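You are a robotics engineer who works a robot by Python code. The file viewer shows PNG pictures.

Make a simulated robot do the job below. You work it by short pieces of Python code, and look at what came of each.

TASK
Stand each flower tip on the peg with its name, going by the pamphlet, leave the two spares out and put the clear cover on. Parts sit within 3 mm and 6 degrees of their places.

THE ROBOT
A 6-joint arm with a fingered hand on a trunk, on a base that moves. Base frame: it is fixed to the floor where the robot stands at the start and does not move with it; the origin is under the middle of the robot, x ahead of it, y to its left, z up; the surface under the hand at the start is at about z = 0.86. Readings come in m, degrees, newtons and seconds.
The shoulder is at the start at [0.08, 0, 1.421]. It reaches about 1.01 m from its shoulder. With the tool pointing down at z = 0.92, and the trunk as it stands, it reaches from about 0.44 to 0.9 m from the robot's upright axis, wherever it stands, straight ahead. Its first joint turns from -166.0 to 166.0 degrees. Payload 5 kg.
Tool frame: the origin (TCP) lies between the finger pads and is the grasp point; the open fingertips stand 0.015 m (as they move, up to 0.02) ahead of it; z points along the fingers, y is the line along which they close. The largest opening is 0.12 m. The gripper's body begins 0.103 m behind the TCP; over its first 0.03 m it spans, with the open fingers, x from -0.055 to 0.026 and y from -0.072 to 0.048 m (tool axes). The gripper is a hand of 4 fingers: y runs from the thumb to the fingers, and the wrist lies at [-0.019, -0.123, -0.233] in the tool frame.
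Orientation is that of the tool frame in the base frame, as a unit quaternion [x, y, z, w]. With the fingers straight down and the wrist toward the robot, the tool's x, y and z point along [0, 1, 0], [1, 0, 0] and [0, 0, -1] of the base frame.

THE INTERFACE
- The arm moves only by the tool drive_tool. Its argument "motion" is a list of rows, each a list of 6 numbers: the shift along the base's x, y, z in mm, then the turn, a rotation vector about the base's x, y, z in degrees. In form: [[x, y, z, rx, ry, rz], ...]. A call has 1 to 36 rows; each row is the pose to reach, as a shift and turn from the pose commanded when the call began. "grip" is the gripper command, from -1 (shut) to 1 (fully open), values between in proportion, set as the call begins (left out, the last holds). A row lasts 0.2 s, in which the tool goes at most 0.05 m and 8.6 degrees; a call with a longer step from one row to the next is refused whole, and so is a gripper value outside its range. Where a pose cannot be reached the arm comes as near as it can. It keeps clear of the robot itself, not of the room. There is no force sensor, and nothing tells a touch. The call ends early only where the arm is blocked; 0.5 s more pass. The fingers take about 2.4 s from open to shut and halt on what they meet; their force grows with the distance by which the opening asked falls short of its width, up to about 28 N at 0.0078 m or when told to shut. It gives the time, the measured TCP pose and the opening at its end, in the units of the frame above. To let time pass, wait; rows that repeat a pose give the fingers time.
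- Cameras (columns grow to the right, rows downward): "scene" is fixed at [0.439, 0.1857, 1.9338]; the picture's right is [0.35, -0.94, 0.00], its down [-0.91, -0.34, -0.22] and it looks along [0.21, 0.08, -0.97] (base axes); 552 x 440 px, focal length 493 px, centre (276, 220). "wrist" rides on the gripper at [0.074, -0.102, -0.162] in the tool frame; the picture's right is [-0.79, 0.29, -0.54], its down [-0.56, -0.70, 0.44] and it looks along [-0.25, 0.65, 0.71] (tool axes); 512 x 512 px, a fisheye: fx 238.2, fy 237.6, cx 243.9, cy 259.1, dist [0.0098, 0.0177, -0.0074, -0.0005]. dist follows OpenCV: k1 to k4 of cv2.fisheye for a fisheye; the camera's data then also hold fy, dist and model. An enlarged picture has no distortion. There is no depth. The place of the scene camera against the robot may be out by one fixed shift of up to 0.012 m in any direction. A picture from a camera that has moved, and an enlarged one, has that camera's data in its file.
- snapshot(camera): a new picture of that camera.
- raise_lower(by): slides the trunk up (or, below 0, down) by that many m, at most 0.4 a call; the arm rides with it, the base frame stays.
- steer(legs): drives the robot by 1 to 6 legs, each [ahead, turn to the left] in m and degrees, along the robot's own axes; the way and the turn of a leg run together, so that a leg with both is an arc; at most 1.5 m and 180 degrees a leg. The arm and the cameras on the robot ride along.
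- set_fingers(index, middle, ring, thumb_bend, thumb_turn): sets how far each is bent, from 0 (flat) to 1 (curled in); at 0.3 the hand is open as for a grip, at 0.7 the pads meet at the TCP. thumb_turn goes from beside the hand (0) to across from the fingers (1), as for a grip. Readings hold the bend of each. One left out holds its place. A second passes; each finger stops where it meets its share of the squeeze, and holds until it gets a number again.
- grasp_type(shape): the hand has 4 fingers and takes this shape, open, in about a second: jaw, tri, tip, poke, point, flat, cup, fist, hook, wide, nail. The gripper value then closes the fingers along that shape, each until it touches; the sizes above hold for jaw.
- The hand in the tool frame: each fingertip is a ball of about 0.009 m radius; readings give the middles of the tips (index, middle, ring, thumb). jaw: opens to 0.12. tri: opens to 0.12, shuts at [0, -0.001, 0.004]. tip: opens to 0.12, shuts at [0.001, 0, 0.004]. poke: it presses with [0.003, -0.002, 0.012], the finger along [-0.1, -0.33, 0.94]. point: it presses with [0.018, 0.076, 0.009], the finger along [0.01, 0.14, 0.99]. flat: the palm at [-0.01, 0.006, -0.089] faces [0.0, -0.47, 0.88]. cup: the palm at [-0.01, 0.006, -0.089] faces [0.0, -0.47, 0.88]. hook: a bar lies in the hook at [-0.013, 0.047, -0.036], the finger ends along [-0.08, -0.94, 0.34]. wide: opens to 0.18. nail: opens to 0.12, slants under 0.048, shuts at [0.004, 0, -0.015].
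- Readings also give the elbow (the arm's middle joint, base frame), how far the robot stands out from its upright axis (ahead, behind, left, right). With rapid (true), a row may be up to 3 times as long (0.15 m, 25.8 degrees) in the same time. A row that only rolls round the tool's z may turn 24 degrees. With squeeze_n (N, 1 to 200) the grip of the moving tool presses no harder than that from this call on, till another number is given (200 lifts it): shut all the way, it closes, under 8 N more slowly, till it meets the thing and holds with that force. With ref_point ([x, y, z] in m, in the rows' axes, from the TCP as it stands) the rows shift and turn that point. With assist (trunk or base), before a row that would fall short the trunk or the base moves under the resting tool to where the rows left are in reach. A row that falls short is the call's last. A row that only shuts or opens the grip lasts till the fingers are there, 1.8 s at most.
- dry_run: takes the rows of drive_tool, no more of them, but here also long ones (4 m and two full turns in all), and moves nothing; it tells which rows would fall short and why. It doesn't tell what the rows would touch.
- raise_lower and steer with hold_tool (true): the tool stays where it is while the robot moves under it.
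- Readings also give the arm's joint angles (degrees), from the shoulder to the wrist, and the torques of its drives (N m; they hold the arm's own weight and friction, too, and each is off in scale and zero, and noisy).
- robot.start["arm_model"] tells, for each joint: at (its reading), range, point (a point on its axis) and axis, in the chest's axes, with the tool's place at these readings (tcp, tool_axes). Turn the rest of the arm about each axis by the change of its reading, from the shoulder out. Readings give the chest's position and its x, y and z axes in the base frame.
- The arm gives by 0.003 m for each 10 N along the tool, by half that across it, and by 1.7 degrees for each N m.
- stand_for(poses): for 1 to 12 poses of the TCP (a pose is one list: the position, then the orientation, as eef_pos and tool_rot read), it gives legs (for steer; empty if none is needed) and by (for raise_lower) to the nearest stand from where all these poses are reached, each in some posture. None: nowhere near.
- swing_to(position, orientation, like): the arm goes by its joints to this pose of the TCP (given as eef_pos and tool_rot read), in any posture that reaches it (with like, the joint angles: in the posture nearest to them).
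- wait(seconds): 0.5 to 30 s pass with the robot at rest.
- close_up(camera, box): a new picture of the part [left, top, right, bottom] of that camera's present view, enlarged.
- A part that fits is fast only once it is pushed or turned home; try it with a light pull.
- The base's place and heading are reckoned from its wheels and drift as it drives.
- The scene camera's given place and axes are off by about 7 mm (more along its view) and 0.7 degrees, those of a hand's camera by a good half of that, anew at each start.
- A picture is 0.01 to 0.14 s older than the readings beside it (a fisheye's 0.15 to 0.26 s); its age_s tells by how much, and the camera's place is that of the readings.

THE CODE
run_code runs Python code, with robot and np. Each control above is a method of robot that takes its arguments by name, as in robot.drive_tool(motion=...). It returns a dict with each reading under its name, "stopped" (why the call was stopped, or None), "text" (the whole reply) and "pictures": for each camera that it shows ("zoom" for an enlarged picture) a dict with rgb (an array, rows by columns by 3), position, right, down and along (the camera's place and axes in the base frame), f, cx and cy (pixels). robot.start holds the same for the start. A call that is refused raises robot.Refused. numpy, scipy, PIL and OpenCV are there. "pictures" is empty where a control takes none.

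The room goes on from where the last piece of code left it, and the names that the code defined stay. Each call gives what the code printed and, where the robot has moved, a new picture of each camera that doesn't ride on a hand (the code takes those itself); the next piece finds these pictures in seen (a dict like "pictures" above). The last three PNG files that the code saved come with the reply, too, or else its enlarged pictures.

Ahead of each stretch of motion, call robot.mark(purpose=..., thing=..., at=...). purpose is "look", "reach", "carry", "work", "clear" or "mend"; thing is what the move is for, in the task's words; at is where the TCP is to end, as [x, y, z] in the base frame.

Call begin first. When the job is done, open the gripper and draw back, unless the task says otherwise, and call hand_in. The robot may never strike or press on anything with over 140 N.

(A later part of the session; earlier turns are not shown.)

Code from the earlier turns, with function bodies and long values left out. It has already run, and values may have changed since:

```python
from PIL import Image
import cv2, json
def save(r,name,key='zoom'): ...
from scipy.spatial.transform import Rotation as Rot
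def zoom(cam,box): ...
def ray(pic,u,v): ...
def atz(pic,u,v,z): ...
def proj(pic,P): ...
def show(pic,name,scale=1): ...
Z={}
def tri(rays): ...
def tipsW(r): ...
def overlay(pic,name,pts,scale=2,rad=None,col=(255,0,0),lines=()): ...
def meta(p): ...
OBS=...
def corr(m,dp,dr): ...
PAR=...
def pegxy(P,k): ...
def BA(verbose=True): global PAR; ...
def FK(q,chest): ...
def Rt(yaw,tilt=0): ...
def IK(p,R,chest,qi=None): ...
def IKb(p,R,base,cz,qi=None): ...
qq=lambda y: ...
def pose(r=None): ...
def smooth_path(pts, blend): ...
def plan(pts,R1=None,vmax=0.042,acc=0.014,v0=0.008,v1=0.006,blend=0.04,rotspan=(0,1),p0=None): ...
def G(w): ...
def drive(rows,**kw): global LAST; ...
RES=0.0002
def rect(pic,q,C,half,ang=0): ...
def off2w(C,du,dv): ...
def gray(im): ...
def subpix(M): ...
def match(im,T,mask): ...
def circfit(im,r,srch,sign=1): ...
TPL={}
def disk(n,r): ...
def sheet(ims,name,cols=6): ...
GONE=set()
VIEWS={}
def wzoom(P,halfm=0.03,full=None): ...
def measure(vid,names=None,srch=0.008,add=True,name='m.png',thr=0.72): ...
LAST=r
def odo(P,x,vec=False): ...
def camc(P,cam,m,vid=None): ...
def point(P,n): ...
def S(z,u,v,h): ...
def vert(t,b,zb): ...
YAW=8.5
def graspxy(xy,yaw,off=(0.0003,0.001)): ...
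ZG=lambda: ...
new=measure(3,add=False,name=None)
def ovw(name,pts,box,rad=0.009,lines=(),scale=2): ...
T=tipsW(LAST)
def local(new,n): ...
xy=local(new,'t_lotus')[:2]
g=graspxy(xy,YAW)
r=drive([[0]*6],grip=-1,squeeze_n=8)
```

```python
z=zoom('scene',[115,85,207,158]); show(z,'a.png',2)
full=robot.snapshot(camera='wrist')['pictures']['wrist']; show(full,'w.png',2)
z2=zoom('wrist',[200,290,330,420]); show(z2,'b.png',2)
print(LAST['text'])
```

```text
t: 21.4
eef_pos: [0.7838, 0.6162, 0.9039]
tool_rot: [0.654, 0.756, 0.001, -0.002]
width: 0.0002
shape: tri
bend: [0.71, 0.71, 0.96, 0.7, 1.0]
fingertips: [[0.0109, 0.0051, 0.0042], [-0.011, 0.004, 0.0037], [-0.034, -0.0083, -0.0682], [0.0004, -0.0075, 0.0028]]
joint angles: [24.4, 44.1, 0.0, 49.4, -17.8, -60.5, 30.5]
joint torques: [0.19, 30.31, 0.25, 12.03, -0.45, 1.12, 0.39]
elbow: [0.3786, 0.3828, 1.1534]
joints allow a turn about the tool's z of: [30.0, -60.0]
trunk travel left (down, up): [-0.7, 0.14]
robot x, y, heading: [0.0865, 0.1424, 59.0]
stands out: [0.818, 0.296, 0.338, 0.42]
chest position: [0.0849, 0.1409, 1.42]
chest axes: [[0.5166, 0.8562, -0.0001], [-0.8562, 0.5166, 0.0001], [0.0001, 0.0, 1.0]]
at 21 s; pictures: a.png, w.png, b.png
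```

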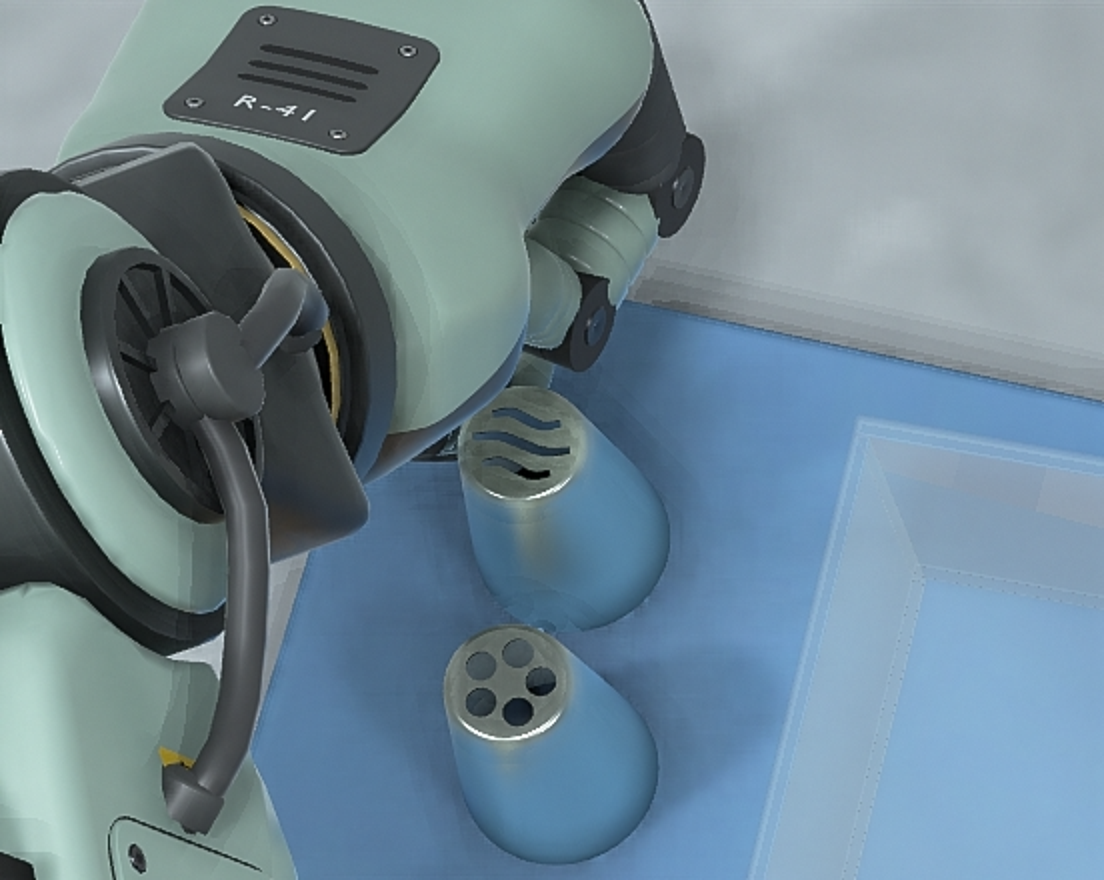

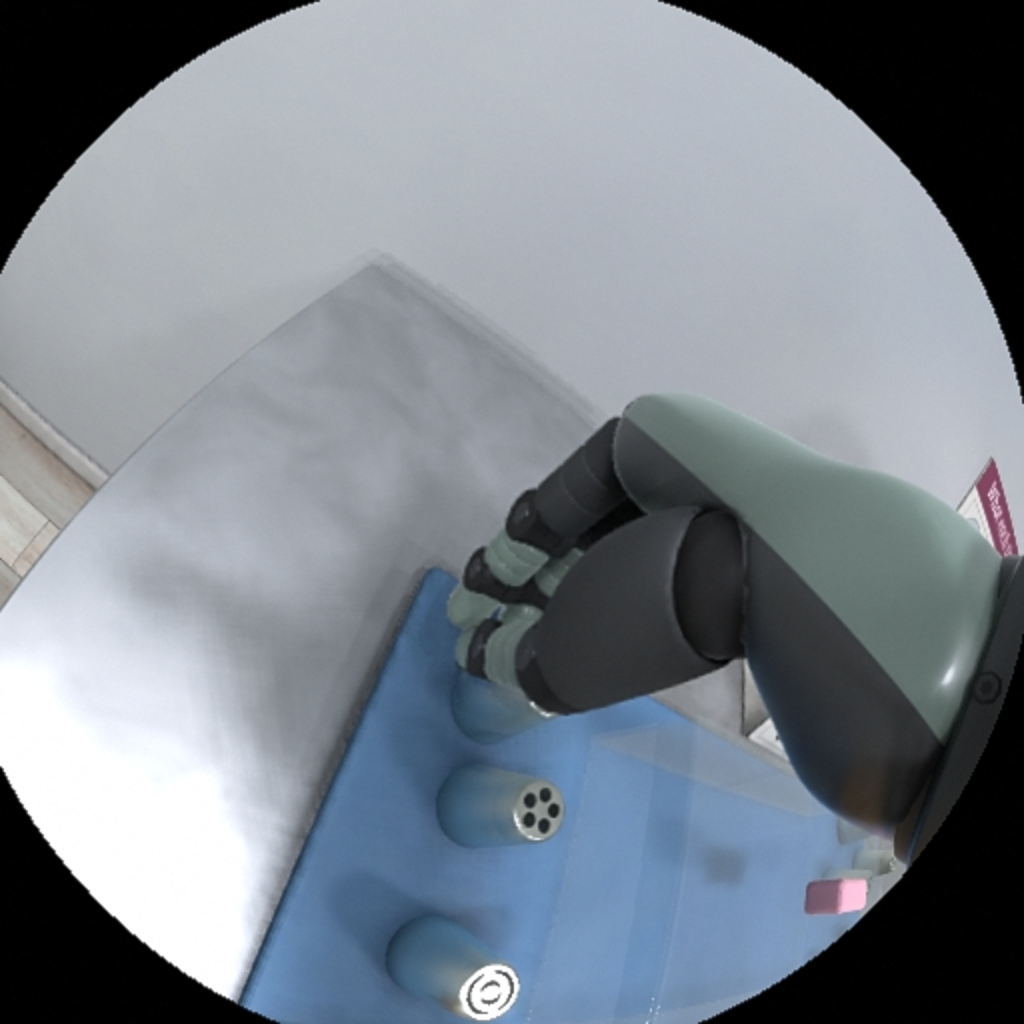

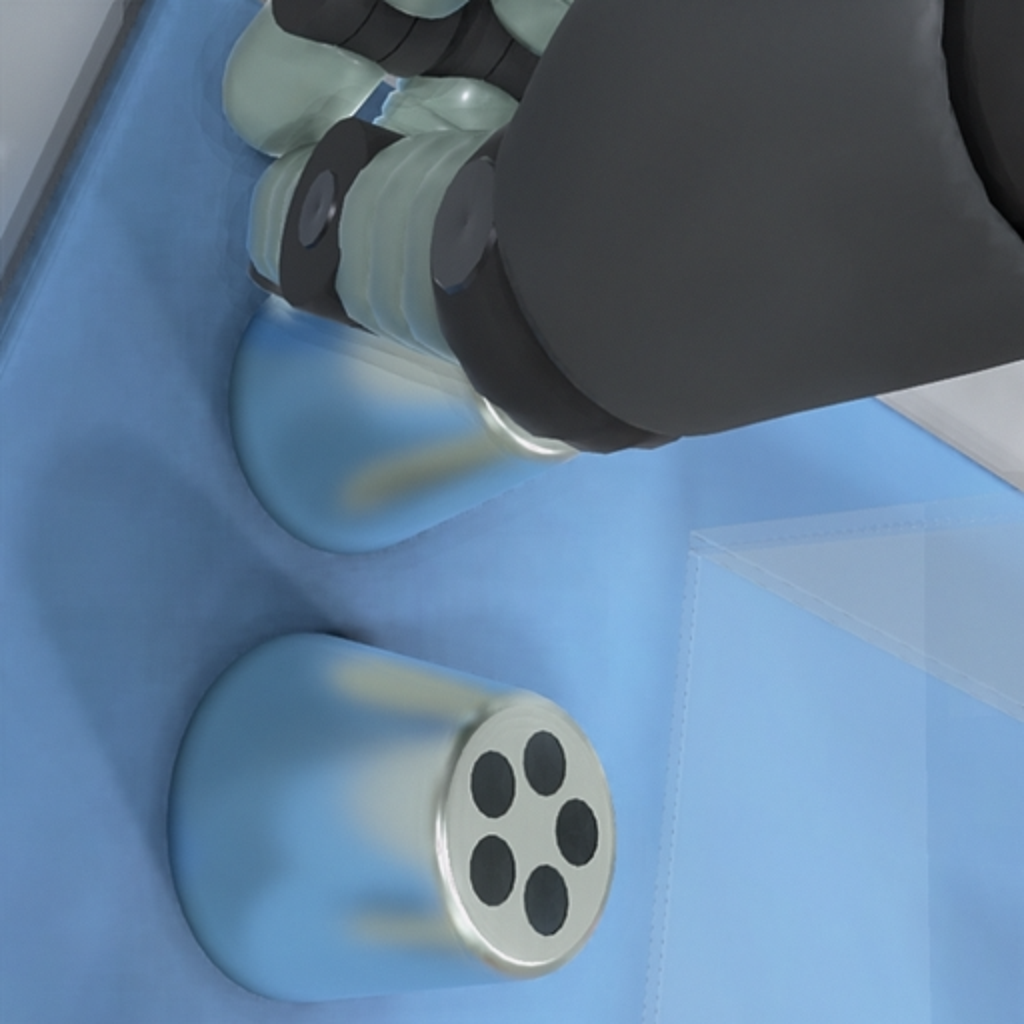

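```python
Z['a']=z; q=camc(PAR,'s',meta(z)); q['rgb']=z['rgb']; overlay(q,'a.png',tipsW(LAST),rad=0.009,scale=2)
def find_scene(n,P,srch=0.012):
    qs=camc(PAR,'s',meta(robot.start['pictures']['scene'])); u,v=proj(qs,P)[0]; z=zoom('scene',[round(u-46),round(v-36),round(u+46),round(v+37)]); q=camc(PAR,'s',meta(z))
    T,m=TPL[n]; im=rect(z,q,P,(T.shape[0]//2)*RES+srch+1e-6); best=None
    for a in range(0,360,3):
        M=cv2.getRotationMatrix2D((T.shape[1]//2,T.shape[0]//2),a,1); Tr=cv2.warpAffine(T,M,T.shape[:2],borderMode=cv2.BORDER_REPLICATE); res=match(im,Tr,m)
        if best is None or res[2]>best[0][2]: best=(res,a)
    (du,dv,sc),a=best; return off2w(P,du,dv),a,sc
P=S('a',521,443,PAR['ztop'][0]); print(find_scene('t_lotus',P,0.004)); print(S('a',570,532,PAR['zmat'][0]))
p,R=pose(); print('tool coords',R.inv().apply(P-p))
print(find_scene('t_violet',point(PAR,'t_violet'),0.004),point(PAR,'t_violet'))
new=measure(4,add=False,name=None,names=['t_violet','t_camellia'])
```

```text
(array([0.76794279, 0.5884058 , 0.91736599]), 357, 0.7982629537582397)
[0.76905625 0.5893101  0.87294156]
tool coords [-0.02522573 -0.01976579 -0.01355364]
(array([0.72378414, 0.571159  , 0.91736599]), 0, 0.9117037057876587) [0.72384273 0.57123874 0.91736599]
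t_violet(0.4,0.1;0.96) t_camellia(-0.5,-0.1;0.92)
at 21 s; pictures: a.png
```

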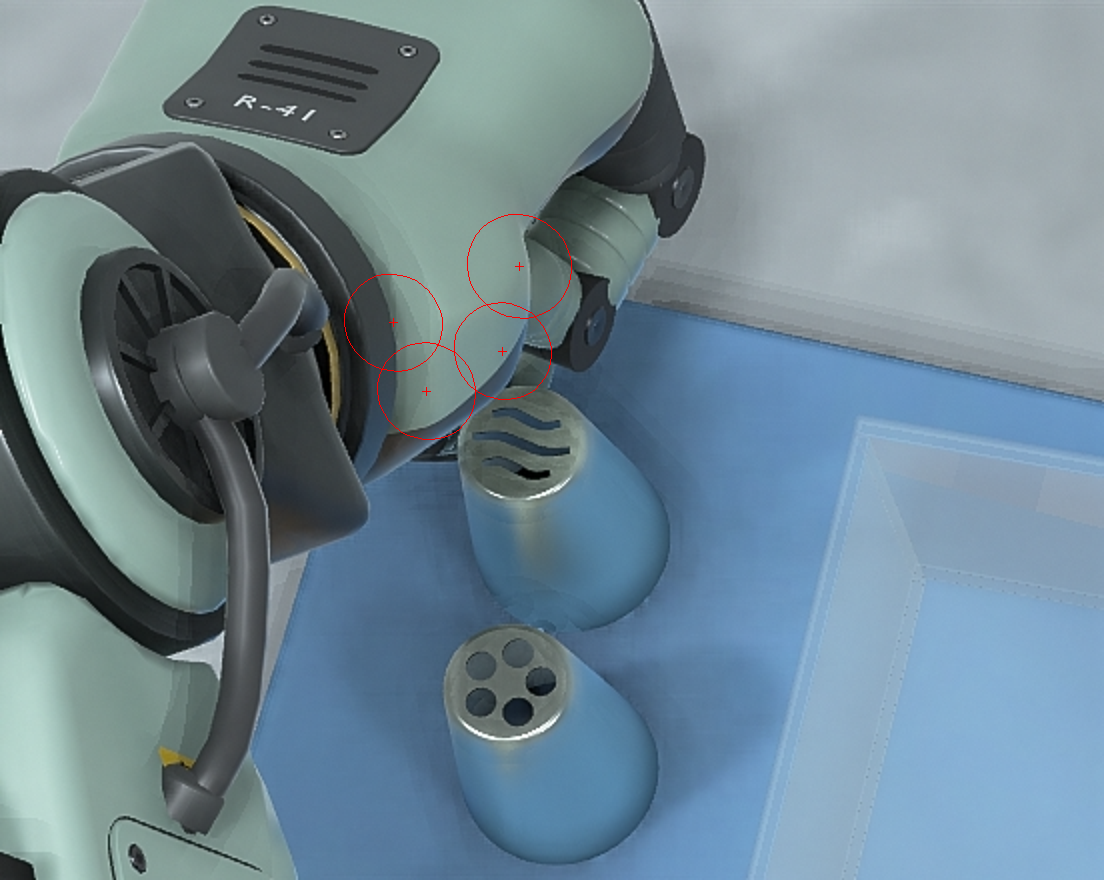

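```python
BASE=np.array([0.0849,0.1409,58.9])
xy=np.array([0.7680,0.5884])
OBS[:]=[o for o in OBS]  # earlier sightings of the lotus tip stay valid for the fit
for y in (60,68,75): 
    q,e=IKb(np.r_[xy,0.905],Rt(y),BASE,1.42); print(y,q.round(0),round(e,4))
g=graspxy(xy,68)
p,R=pose()
rows=plan([[*g,0.945]],Rt(68),p0=p+[0,0,0.035])
print(robot.dry_run(motion=[[0,0,35,0,0,0]]+[[a[0],a[1],a[2]+35]+a[3:] for a in rows]+[[rows[-1][0],rows[-1][1],0]+rows[-1][3:]])['text'])
```

```text
60 [ 35.  44.   0.  50.  23. -64. -41.] 0.0
68 [ 36.  47.   0.  43.  28. -66. -51.] 0.0
75 [ 37.  51.   0.  36.  32. -66. -61.] 0.0
every row is in reach
fingertips at the last pose, as now bent (base frame): [[0.76, 0.595, 0.902], [0.78, 0.585, 0.902], [0.795, 0.566, 0.974], [0.765, 0.579, 0.903]]
at 21 s; pictures: scene
```

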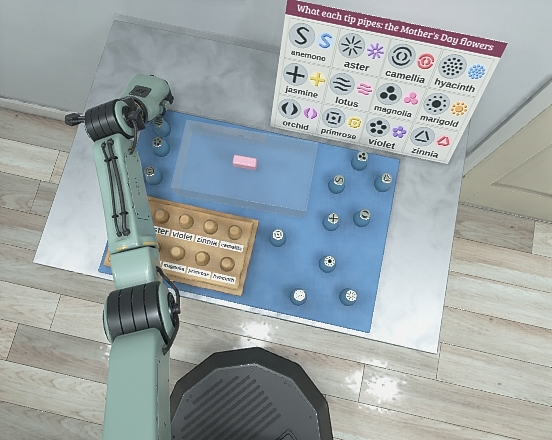

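```python
robot.mark(purpose='mend',thing='lotus tip',at=[*g,ZG()])
r=drive([[0,0,8,0,0,0],[0,0,22,0,0,0],[0,0,34,0,0,0]])
r=drive(plan([[*g,0.942]],Rt(68),vmax=0.01),grip=G(0.048))
def find_wrist(n,P,srch=0.008,step=3,name=None):
    full=robot.snapshot(camera='wrist')['pictures']['wrist']; z=wzoom(P,0.02+srch,full); q=camc(PAR,'w',meta(z))
    T,m=TPL[n]; im=rect(z,q,P,(T.shape[0]//2)*RES+srch+1e-6); best=None
    for a in range(0,360,step):
        M=cv2.getRotationMatrix2D((T.shape[1]//2,T.shape[0]//2),a,1); Tr=cv2.warpAffine(T,M,T.shape[:2],borderMode=cv2.BORDER_REPLICATE); res=match(im,Tr,m)
        if best is None or res[2]>best[0][2]: best=(res,a)
    (du,dv,sc),a=best
    if name: Image.fromarray(im).save(name)
    return off2w(P,du,dv),a,sc
P,a,sc=find_wrist('t_lotus',np.r_[xy,PAR['ztop']]); print(P,a,sc); p,R=pose(); print('tool',R.inv().apply(P-p)); print(r['fingertips'])
GONE.add('t_lotus'); new=measure(5); sd=BA(False); print(PAR['ztop'],PAR['w_p'],PAR['v5'])
show(VIEWS[5],'w.png',2)
```

```text
rows 3 t 22.5 pos [0.7829, 0.6153, 0.9386] rot [0.24 0.08 8.28] w 0.0002 stopped None chest z 1.42
rows 8 t 24.6 pos [0.7712, 0.586, 0.9436] rot [-0.17 -0.34 68.1 ] w 0.0486 stopped None chest z 1.4198
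[0.76943936 0.58889366 0.91736599] 177 0.9296292662620544
tool [0.00285743 0.00194672 0.02622483]
[[0.0115, 0.033, 0.0034], [-0.0109, 0.033, 0.0047], [-0.0331, -0.0079, -0.066], [0.0006, -0.0335, 0.0039]]
t_violet(1.4,0.0;0.90) t_camellia(1.0,-0.6;0.95) 
[0.9172314] [-0.0013236  -0.00502625  0.00859309] [-3.75963233e-04  8.56144094e-06  1.18758786e-04 -3.21066829e-04
 -5.28862215e-04  7.90156999e-04]
at 25 s; pictures: scene, m.png, w.png
```

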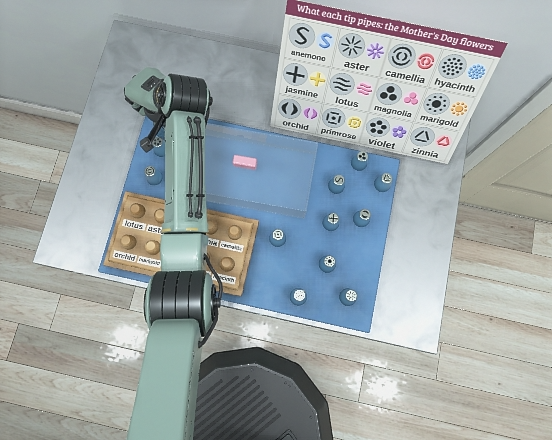

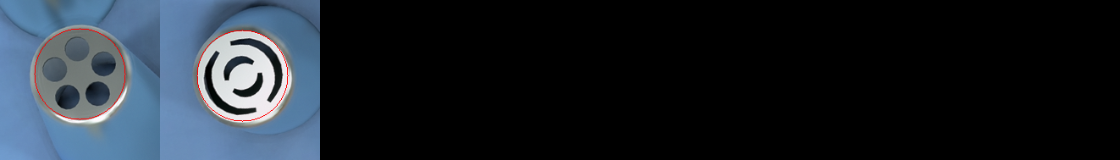

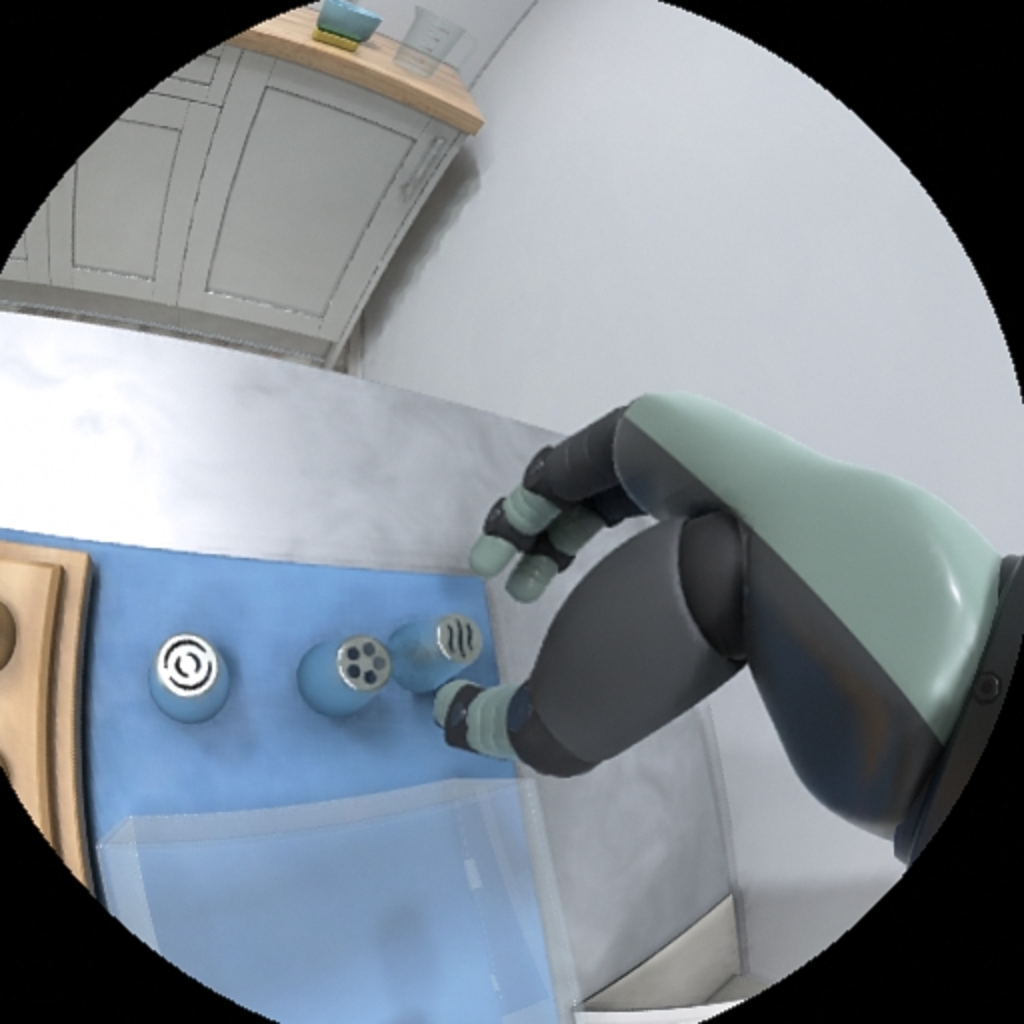

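```python
xy=np.array([0.7690,0.5887]); g=graspxy(xy,68)
r=drive(plan([[*g,0.930],[*g,ZG()]],Rt(68),blend=0.008,vmax=0.016,v1=0.005))
P,a,sc=find_wrist('t_lotus',np.r_[xy,PAR['ztop']]); print(P,a,sc); p,R=pose(); print('tool',R.inv().apply(P-p))
def cone(xy,zb,h=0.0445,rb=0.0188,rt=0.0118):
    t=np.linspace(0,2*np.pi,50); return [np.c_[xy[0]+r_*np.cos(t),xy[1]+r_*np.sin(t),np.full(50,z_)] for r_,z_ in((rb,zb),(rt,zb+h))]
z=ovw('o.png',tipsW(LAST)[[0,1,3]],[195,255,325,385],lines=cone(P,PAR['zmat'][0]))
```

```text
rows 3 t 25.7 pos [0.7661, 0.5893, 0.9057] rot [ 0.17  0.34 67.99] w 0.0486 stopped None chest z 1.4198
[0.76823627 0.58888733 0.9172314 ] 177 0.8827887177467346
tool [-0.00207168  0.00038228 -0.01154422]
at 26 s; pictures: scene, o.png
```

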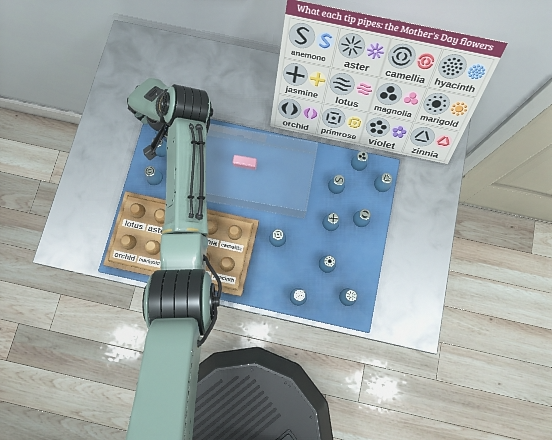

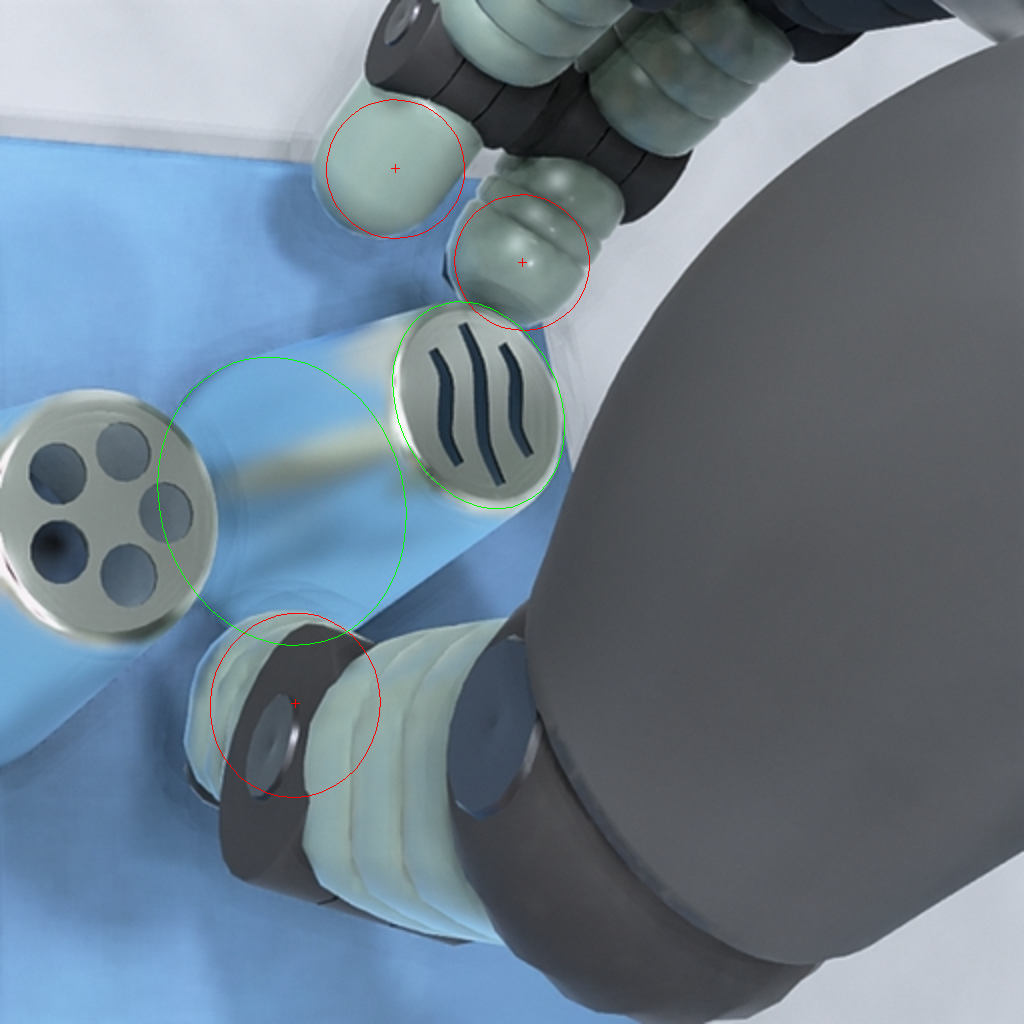

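```python
LOG=[]
_drive=drive
def drive(rows,**kw):
    b=LAST; r=_drive(rows,**kw); LOG.append((b,rows,r)); return r
d=R.apply([-0.003,-0.0006,0])*1000; d[2]=0; print(d)
r=drive([[*d,0,0,0]],grip=G(0.036))
P,a,sc=find_wrist('t_lotus',np.r_[xy,PAR['ztop']]); print(P,a,sc); p,R=pose(); print('tool',R.inv().apply(P-p)); print(r['fingertips'])
z=ovw('o.png',tipsW(LAST)[[0,1,3]],[195,255,325,385],lines=cone(P,PAR['zmat'][0]))
```

```text
[ 2.55635077 -1.6807308   0.        ]
rows 1 t 26.3 pos [0.7708, 0.5869, 0.9037] rot [ 0.17  0.34 67.99] w 0.0412 stopped None chest z 1.4198
[0.76939549 0.58869843 0.9172314 ] 177 0.9028831720352173
tool [ 0.00205069  0.00109884 -0.01352379]
[[0.0115, 0.0282, 0.0043], [-0.0113, 0.028, 0.004], [-0.0331, -0.0079, -0.066], [-0.0001, -0.0287, 0.0027]]
at 26 s; pictures: scene, o.png
```

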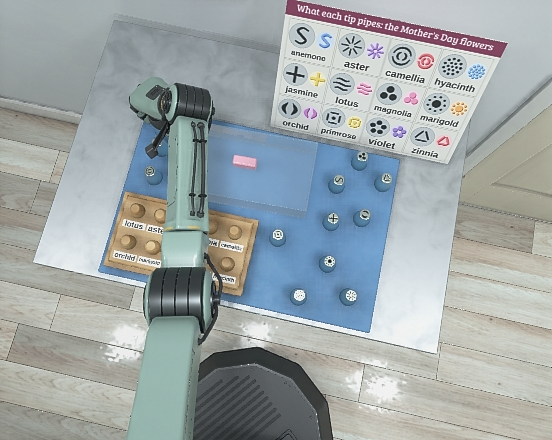

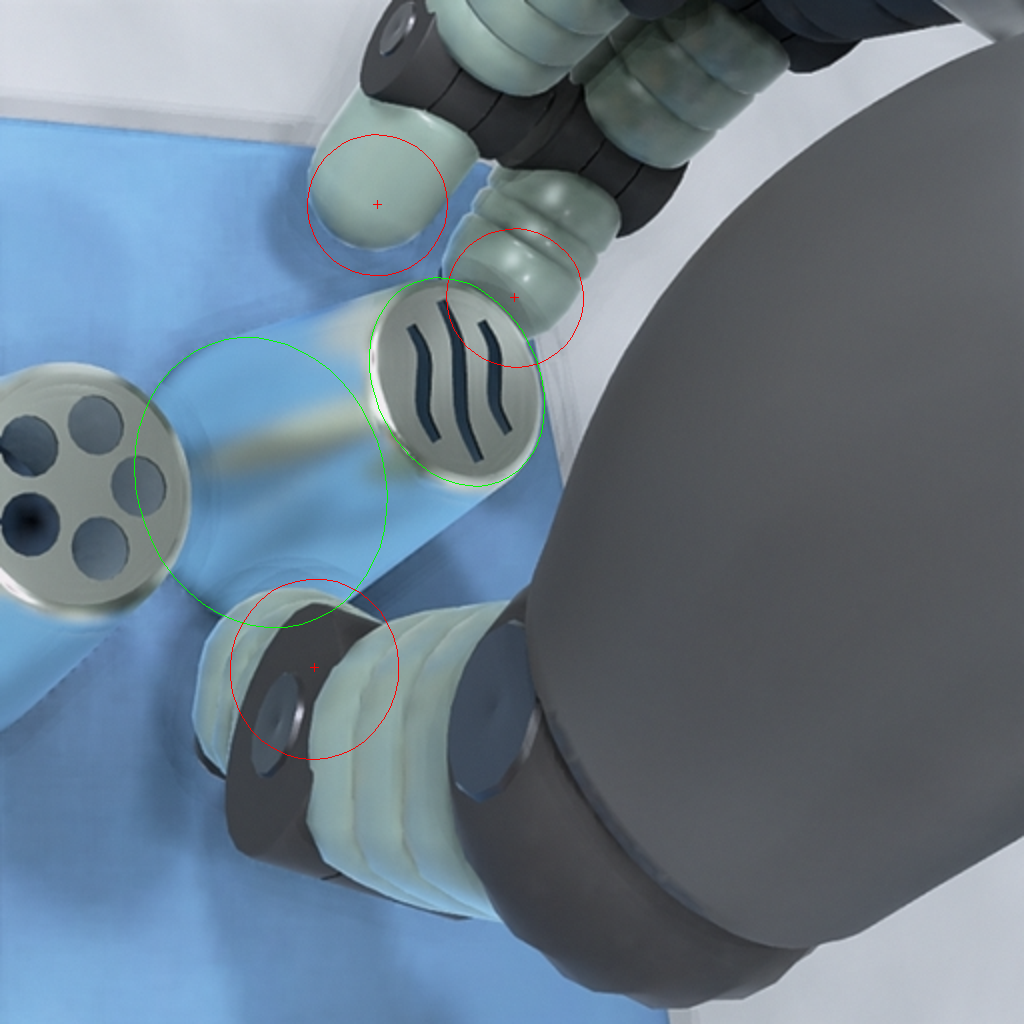

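```python
full=robot.snapshot(camera='wrist')['pictures']['wrist']
R0=Rot.from_quat(robot.start['tool_rot'])
def campose(full):
    Rc=np.c_[full['right'],full['down'],full['along']]; return Rc,np.array(full['position'])
Rc,pc=campose(VIEWS[4]); 
# camera-in-tool from the start readings
ws=robot.start['pictures']['wrist']; Rc0,pc0=campose(ws); RCT=R0.as_matrix().T@Rc0; PCT=R0.inv().apply(pc0-np.array(robot.start['eef_pos'])); print(PCT)
def tool_from_cam(full):
    Rc,pc=campose(full); Rm=Rot.from_matrix(Rc@RCT.T); return pc-Rm.apply(PCT),Rm
p,R=tool_from_cam(full); print('tcp now',p)
P,a,sc=find_wrist('t_lotus',np.r_[xy,PAR['ztop']]); print(P,a,sc); t=R.inv().apply(P-p); print('tool',t)
if abs(t[0]-0.001)<0.002:
    r=drive([[0]*6],grip=G(0.0235),squeeze_n=10); print(r['fingertips'],r['bend'])
z=ovw('o.png',tipsW(LAST)[[0,1,3]],[195,255,325,385],lines=cone(P,PAR['zmat'][0]))
```

```text
[ 0.07346898 -0.10117067 -0.15973965]
tcp now [0.76969075 0.58735273 0.9054469 ]
[0.76939537 0.58869896 0.9172314 ] 177 0.9030296206474304
tool [ 0.00083476  0.00109938 -0.01178425]
rows 1 t 28.0 pos [0.7707, 0.5871, 0.9041] rot [ 0.09  0.26 67.99] w 0.0236 stopped None chest z 1.4198
[[0.0122, 0.0201, 0.0035], [-0.0107, 0.0192, 0.0046], [-0.0322, -0.0089, -0.0728], [-0.0001, -0.0211, 0.0021]] [0.63, 0.64, 0.99, 0.62, 1.0]
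at 28 s; pictures: scene, o.png
```

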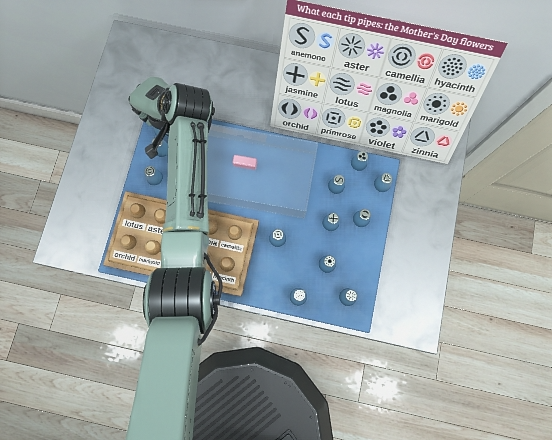

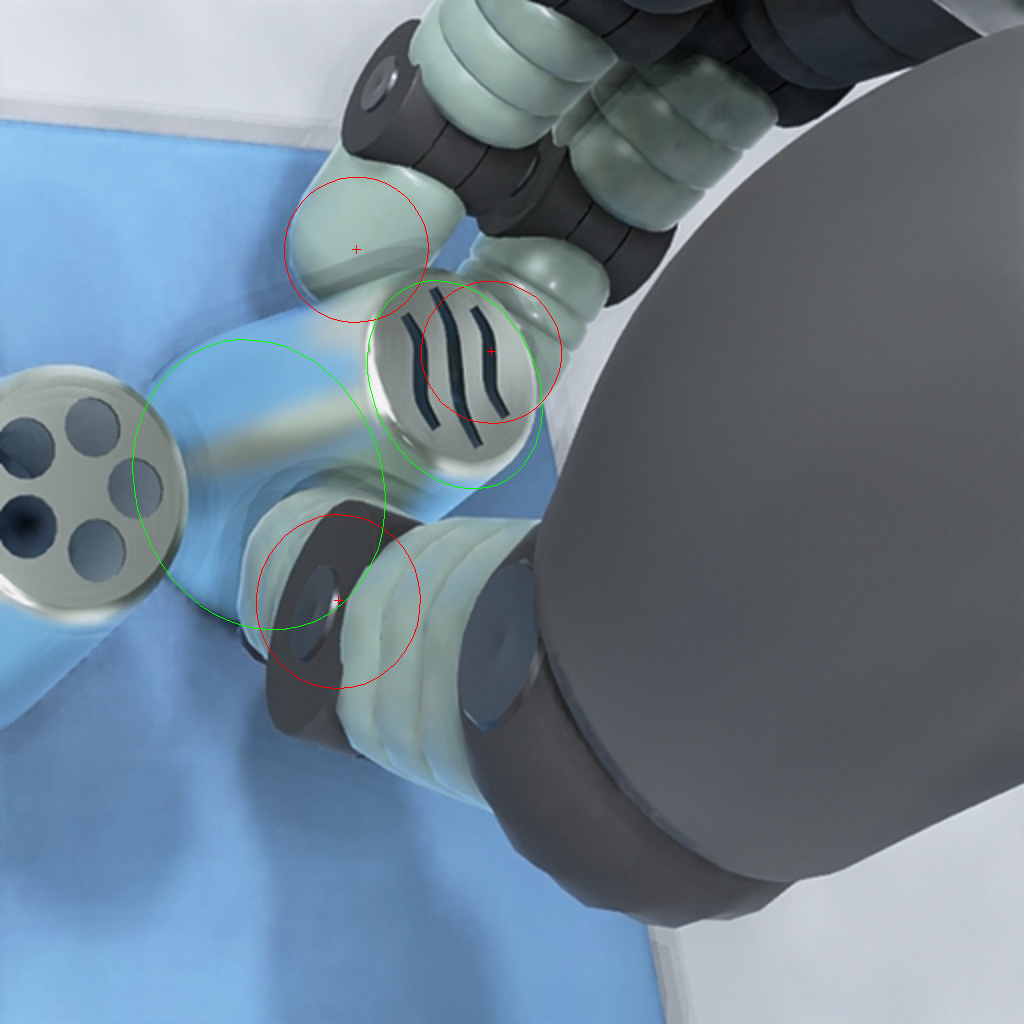

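```python
def tcp_now():
    full=robot.snapshot(camera='wrist')['pictures']['wrist']; Rc,pc=campose(full); Rm=Rot.from_matrix(Rc@RCT.T); return pc-Rm.apply([0.074,-0.102,-0.162]),Rm
def held(n,name='o.png',ztop=-0.0135):
    p,R=tcp_now(); P=p+R.apply([0.001,0.001,ztop]); Q,a,sc=find_wrist(n,P,0.007); t=R.inv().apply(Q-p)
    ovw(name,[],[195,255,325,385],lines=cone(Q,Q[2]-0.0445)); print('held',n,(t*1000).round(1),a,round(sc,2),'tcp(cam)',p.round(4)); return t
t0=held('t_lotus')
pg=pegxy(PAR,'lotus')
robot.mark(purpose='carry',thing='lotus tip',at=[*pg,0.931])
r=drive([[0,0,4,0,0,0],[0,0,12,0,0,0]]); print(r['fingertips'])
t1=held('t_lotus','o2.png')
```

```text
held t_lotus [  1.8   2.  -13.5] 0 0.88 tcp(cam) [0.7705 0.5881 0.9036]
rows 2 t 28.9 pos [0.7664, 0.587, 0.9171] rot [ 0.09  0.26 67.99] w 0.025 stopped None chest z 1.4198
[[0.011, 0.021, 0.006], [-0.0106, 0.0197, 0.0054], [-0.0338, -0.008, -0.0703], [0.0001, -0.0219, 0.0029]]
held t_lotus [  2.8  -0.3 -13.5] 3 0.88 tcp(cam) [0.7697 0.5879 0.9162]
at 29 s; pictures: scene, o.png, o2.png
```

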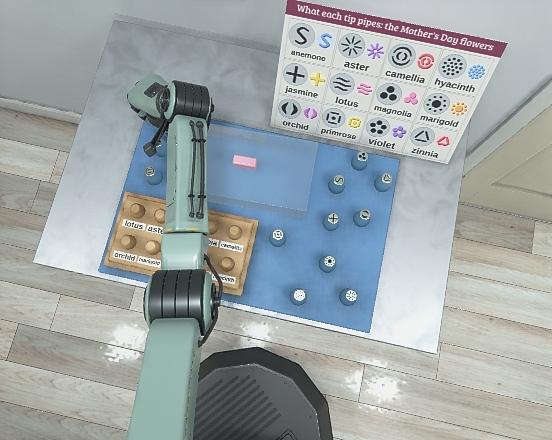

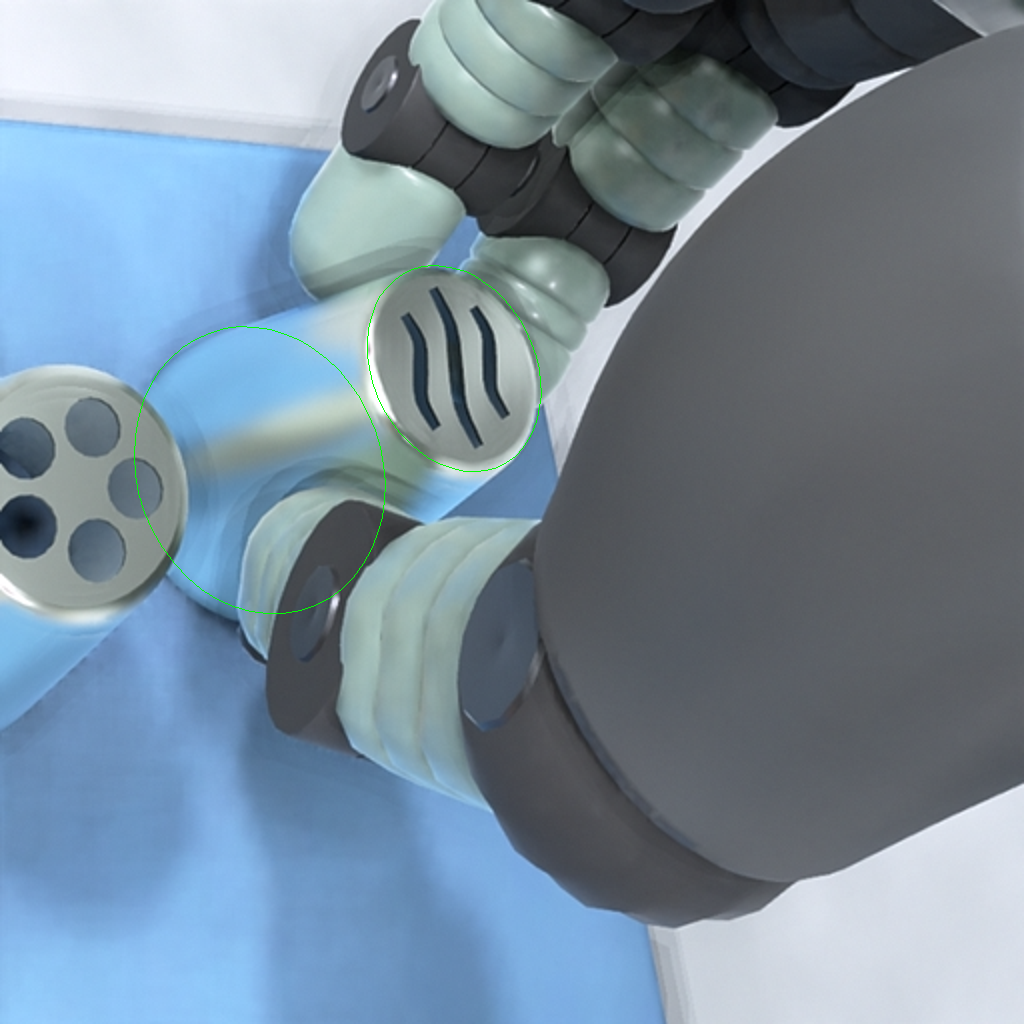

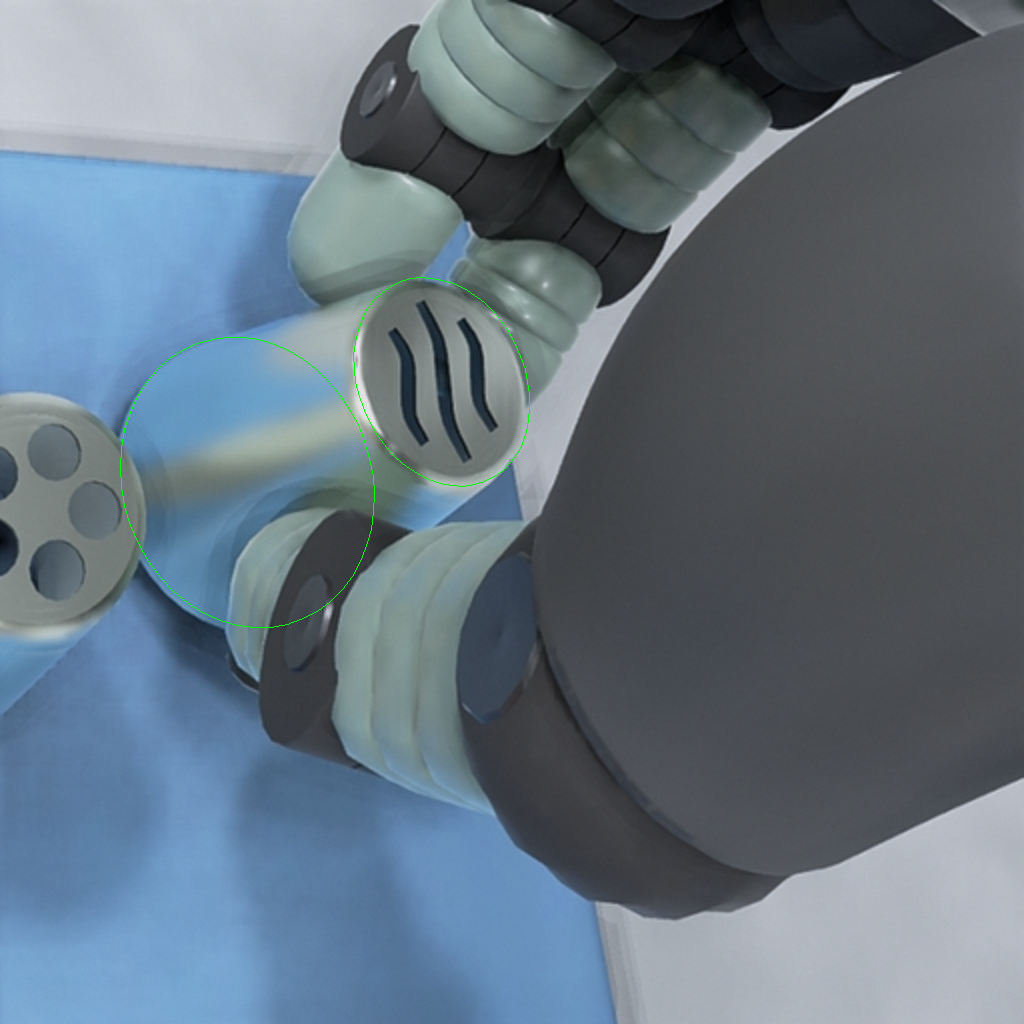

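```python
def pose(r=None): return tcp_now()
g=graspxy(pg,YAW,(0.0018,0.001))
p,R=pose()
r=drive(plan([[p[0],p[1],0.98],[*g,0.98],[*g,0.964]],Rt(YAW),blend=[0.035,0.02],vmax=0.032,acc=0.008,rotspan=(0.15,0.85)))
t2=held('t_lotus')
new=measure(6); sd=BA(False); print(PAR['ztop'],PAR['zpeg'],PAR['zlab'],PAR['w_p'],PAR['v6'],pegxy(PAR,'lotus'))
show(VIEWS[6],'w.png',2)
```

```text
rows 15 t 32.3 pos [0.5657, 0.5477, 0.9667] rot [-0.08  0.08  8.28] w 0.022 stopped None chest z 1.4198
held t_lotus [  0.7   6.2 -13.5] 267 0.29 tcp(cam) [0.5656 0.5477 0.9664]
t_violet(3.3,0.8;0.97) L_lotus(1.0,0.9;0.97) L_aster(1.0,0.2;0.97) L_zinnia(1.2,-1.2;0.98) L_camellia(1.2,-2.0;0.97) L_orchid(0.2,0.8;0.98) L_marigold(0.2,0.2;0.96) L_magnolia(0.2,-0.6;0.97) L_primrose(0.3,-1.4;0.96) L_hyacinth(0.3,-2.3;0.95) p_lotus(1.1,0.8;0.65) p_zinnia(1.4,-2.0;0.78) p_camellia(2.1,-3.0;0.85) p_orchid(0.2,0.9;0.76) p_marigold(0.6,-0.2;0.82) p_magnolia(0.6,-1.2;0.84) p_primrose(0.7,-2.2;0.79) p_hyacinth(0.6,-3.1;0.81) 
[0.91737678] [0.92309833] [0.89888033] [-0.00131679 -0.00518951  0.00954421] [-3.07992245e-05  1.00163885e-03  1.43586658e-03 -1.08293265e-04
 -2.38749720e-03  8.00396387e-04] [0.56789192 0.5518579 ]
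at 34 s; pictures: scene, o.png, m.png, w.png
```

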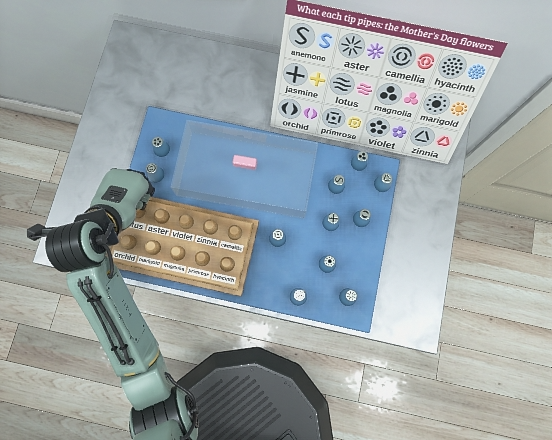

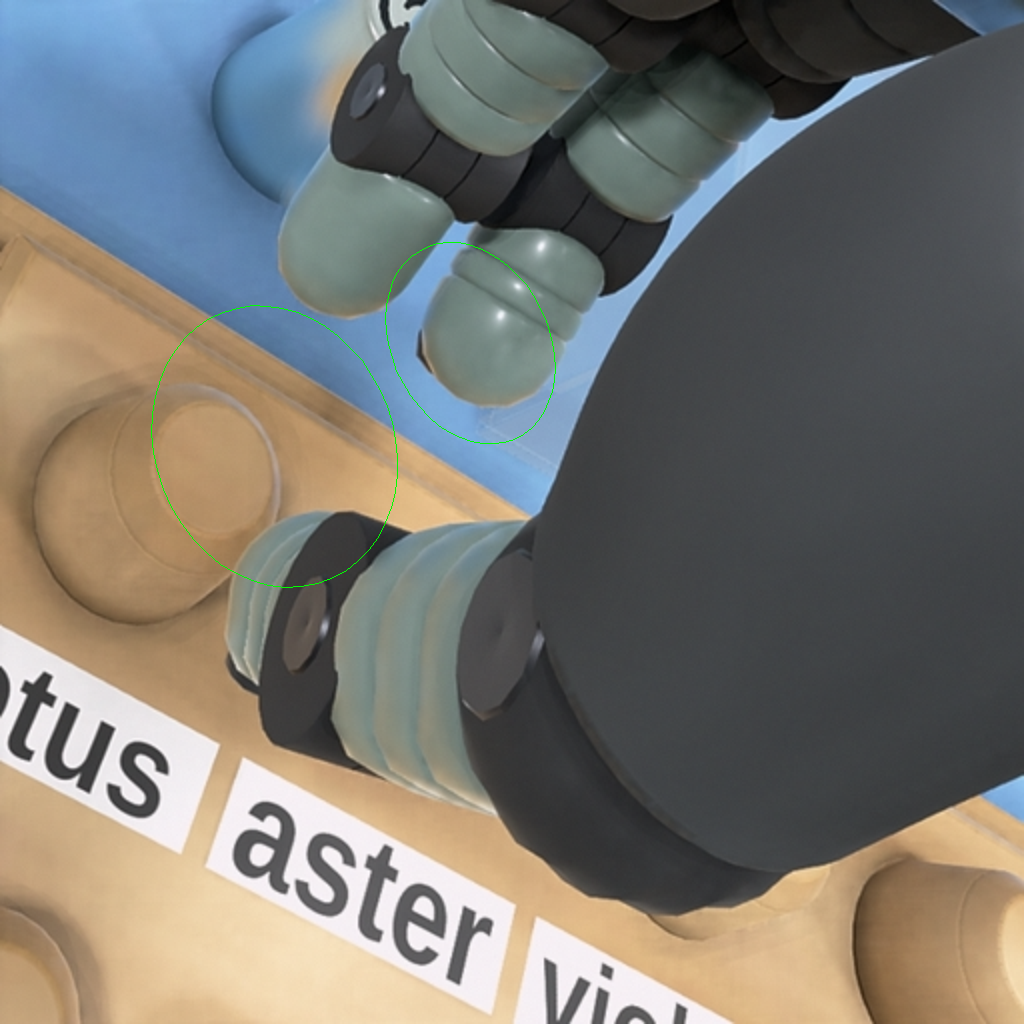

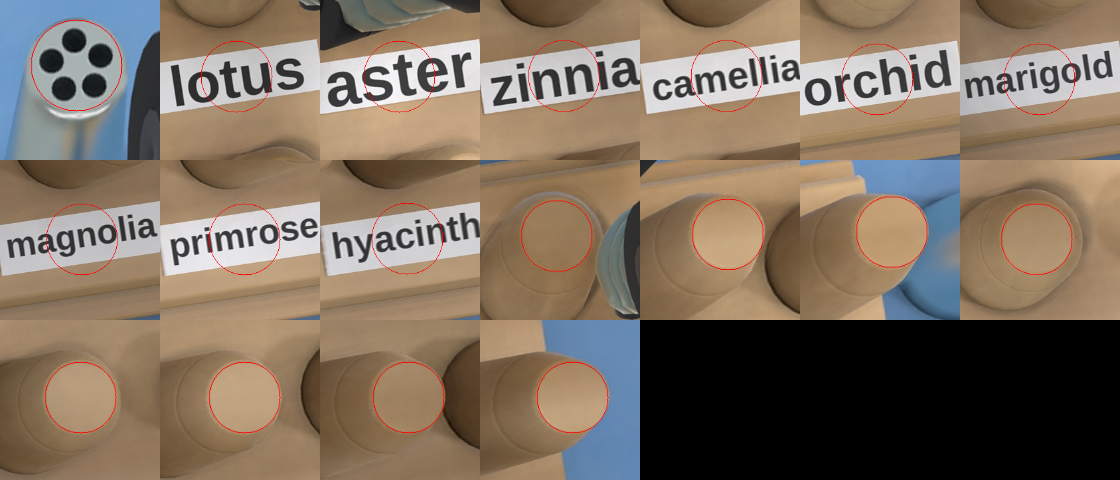

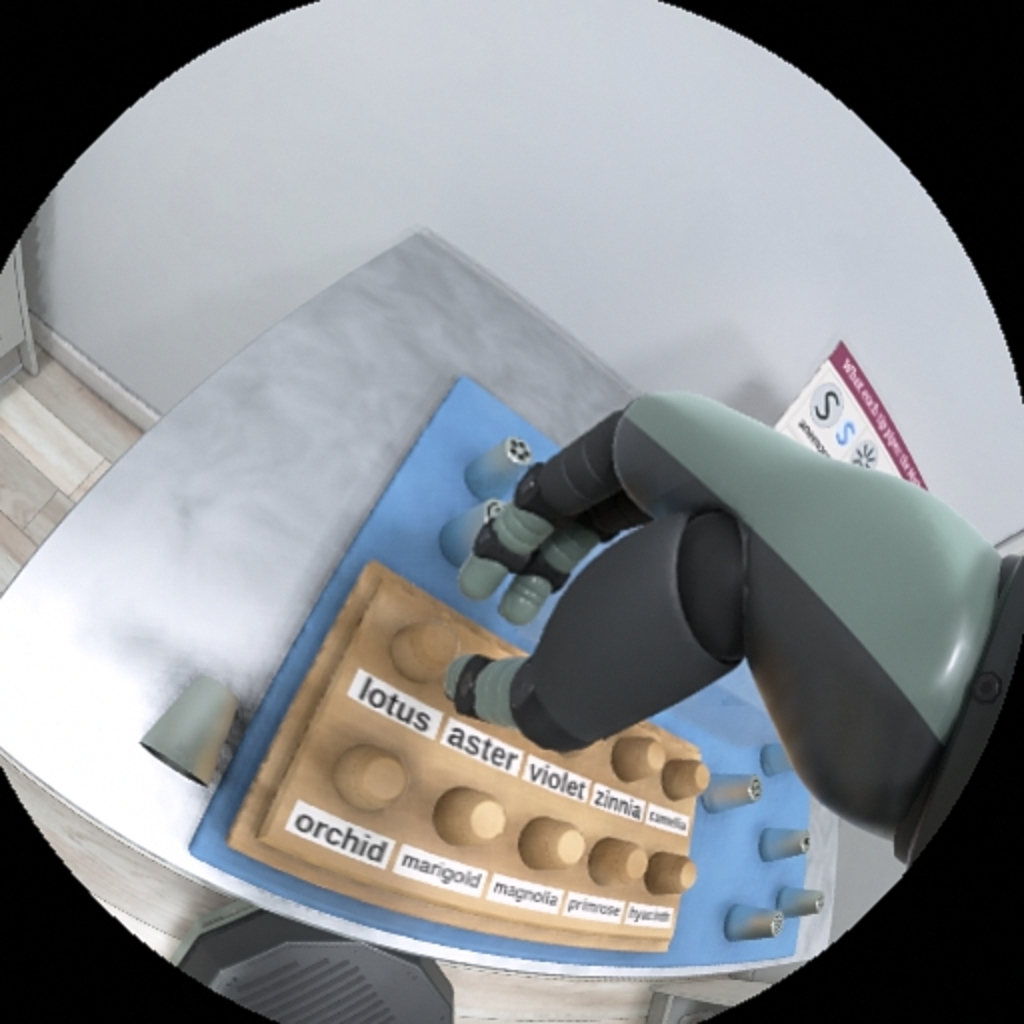

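```python
full=robot.snapshot(camera='wrist')['pictures']['wrist']; show(full,'w.png',2)
z=zoom('wrist',[40,310,150,420]); show(z,'b.png',2); ZL=z
print(LAST['text'])
```

```text
t: 32.3
eef_pos: [0.5657, 0.5477, 0.9667]
tool_rot: [0.654, 0.756, -0.001, 0.0]
width: 0.022
shape: tri
bend: [0.62, 0.62, 0.95, 0.63, 1.0]
fingertips: [[0.0122, 0.0201, 0.0051], [-0.0108, 0.0212, 0.005], [-0.0332, -0.0082, -0.0644], [-0.0004, -0.0221, 0.0038]]
joint angles: [15.6, 14.5, 0.0, 110.4, -20.2, -93.1, 28.1]
joint torques: [0.83, 18.23, 0.46, 10.86, -0.45, 1.16, 0.33]
elbow: [0.2287, 0.3056, 1.036]
joints allow a turn about the tool's z of: [50.0, -120.0]
trunk travel left (down, up): [-0.7, 0.14]
robot x, y, heading: [0.0865, 0.1424, 59.0]
stands out: [0.65, 0.296, 0.338, 0.338]
chest position: [0.085, 0.1414, 1.4198]
chest axes: [[0.5166, 0.8562, 0.0], [-0.8562, 0.5166, 0.0001], [0.0001, 0.0, 1.0]]
at 34 s; pictures: w.png, b.png
```

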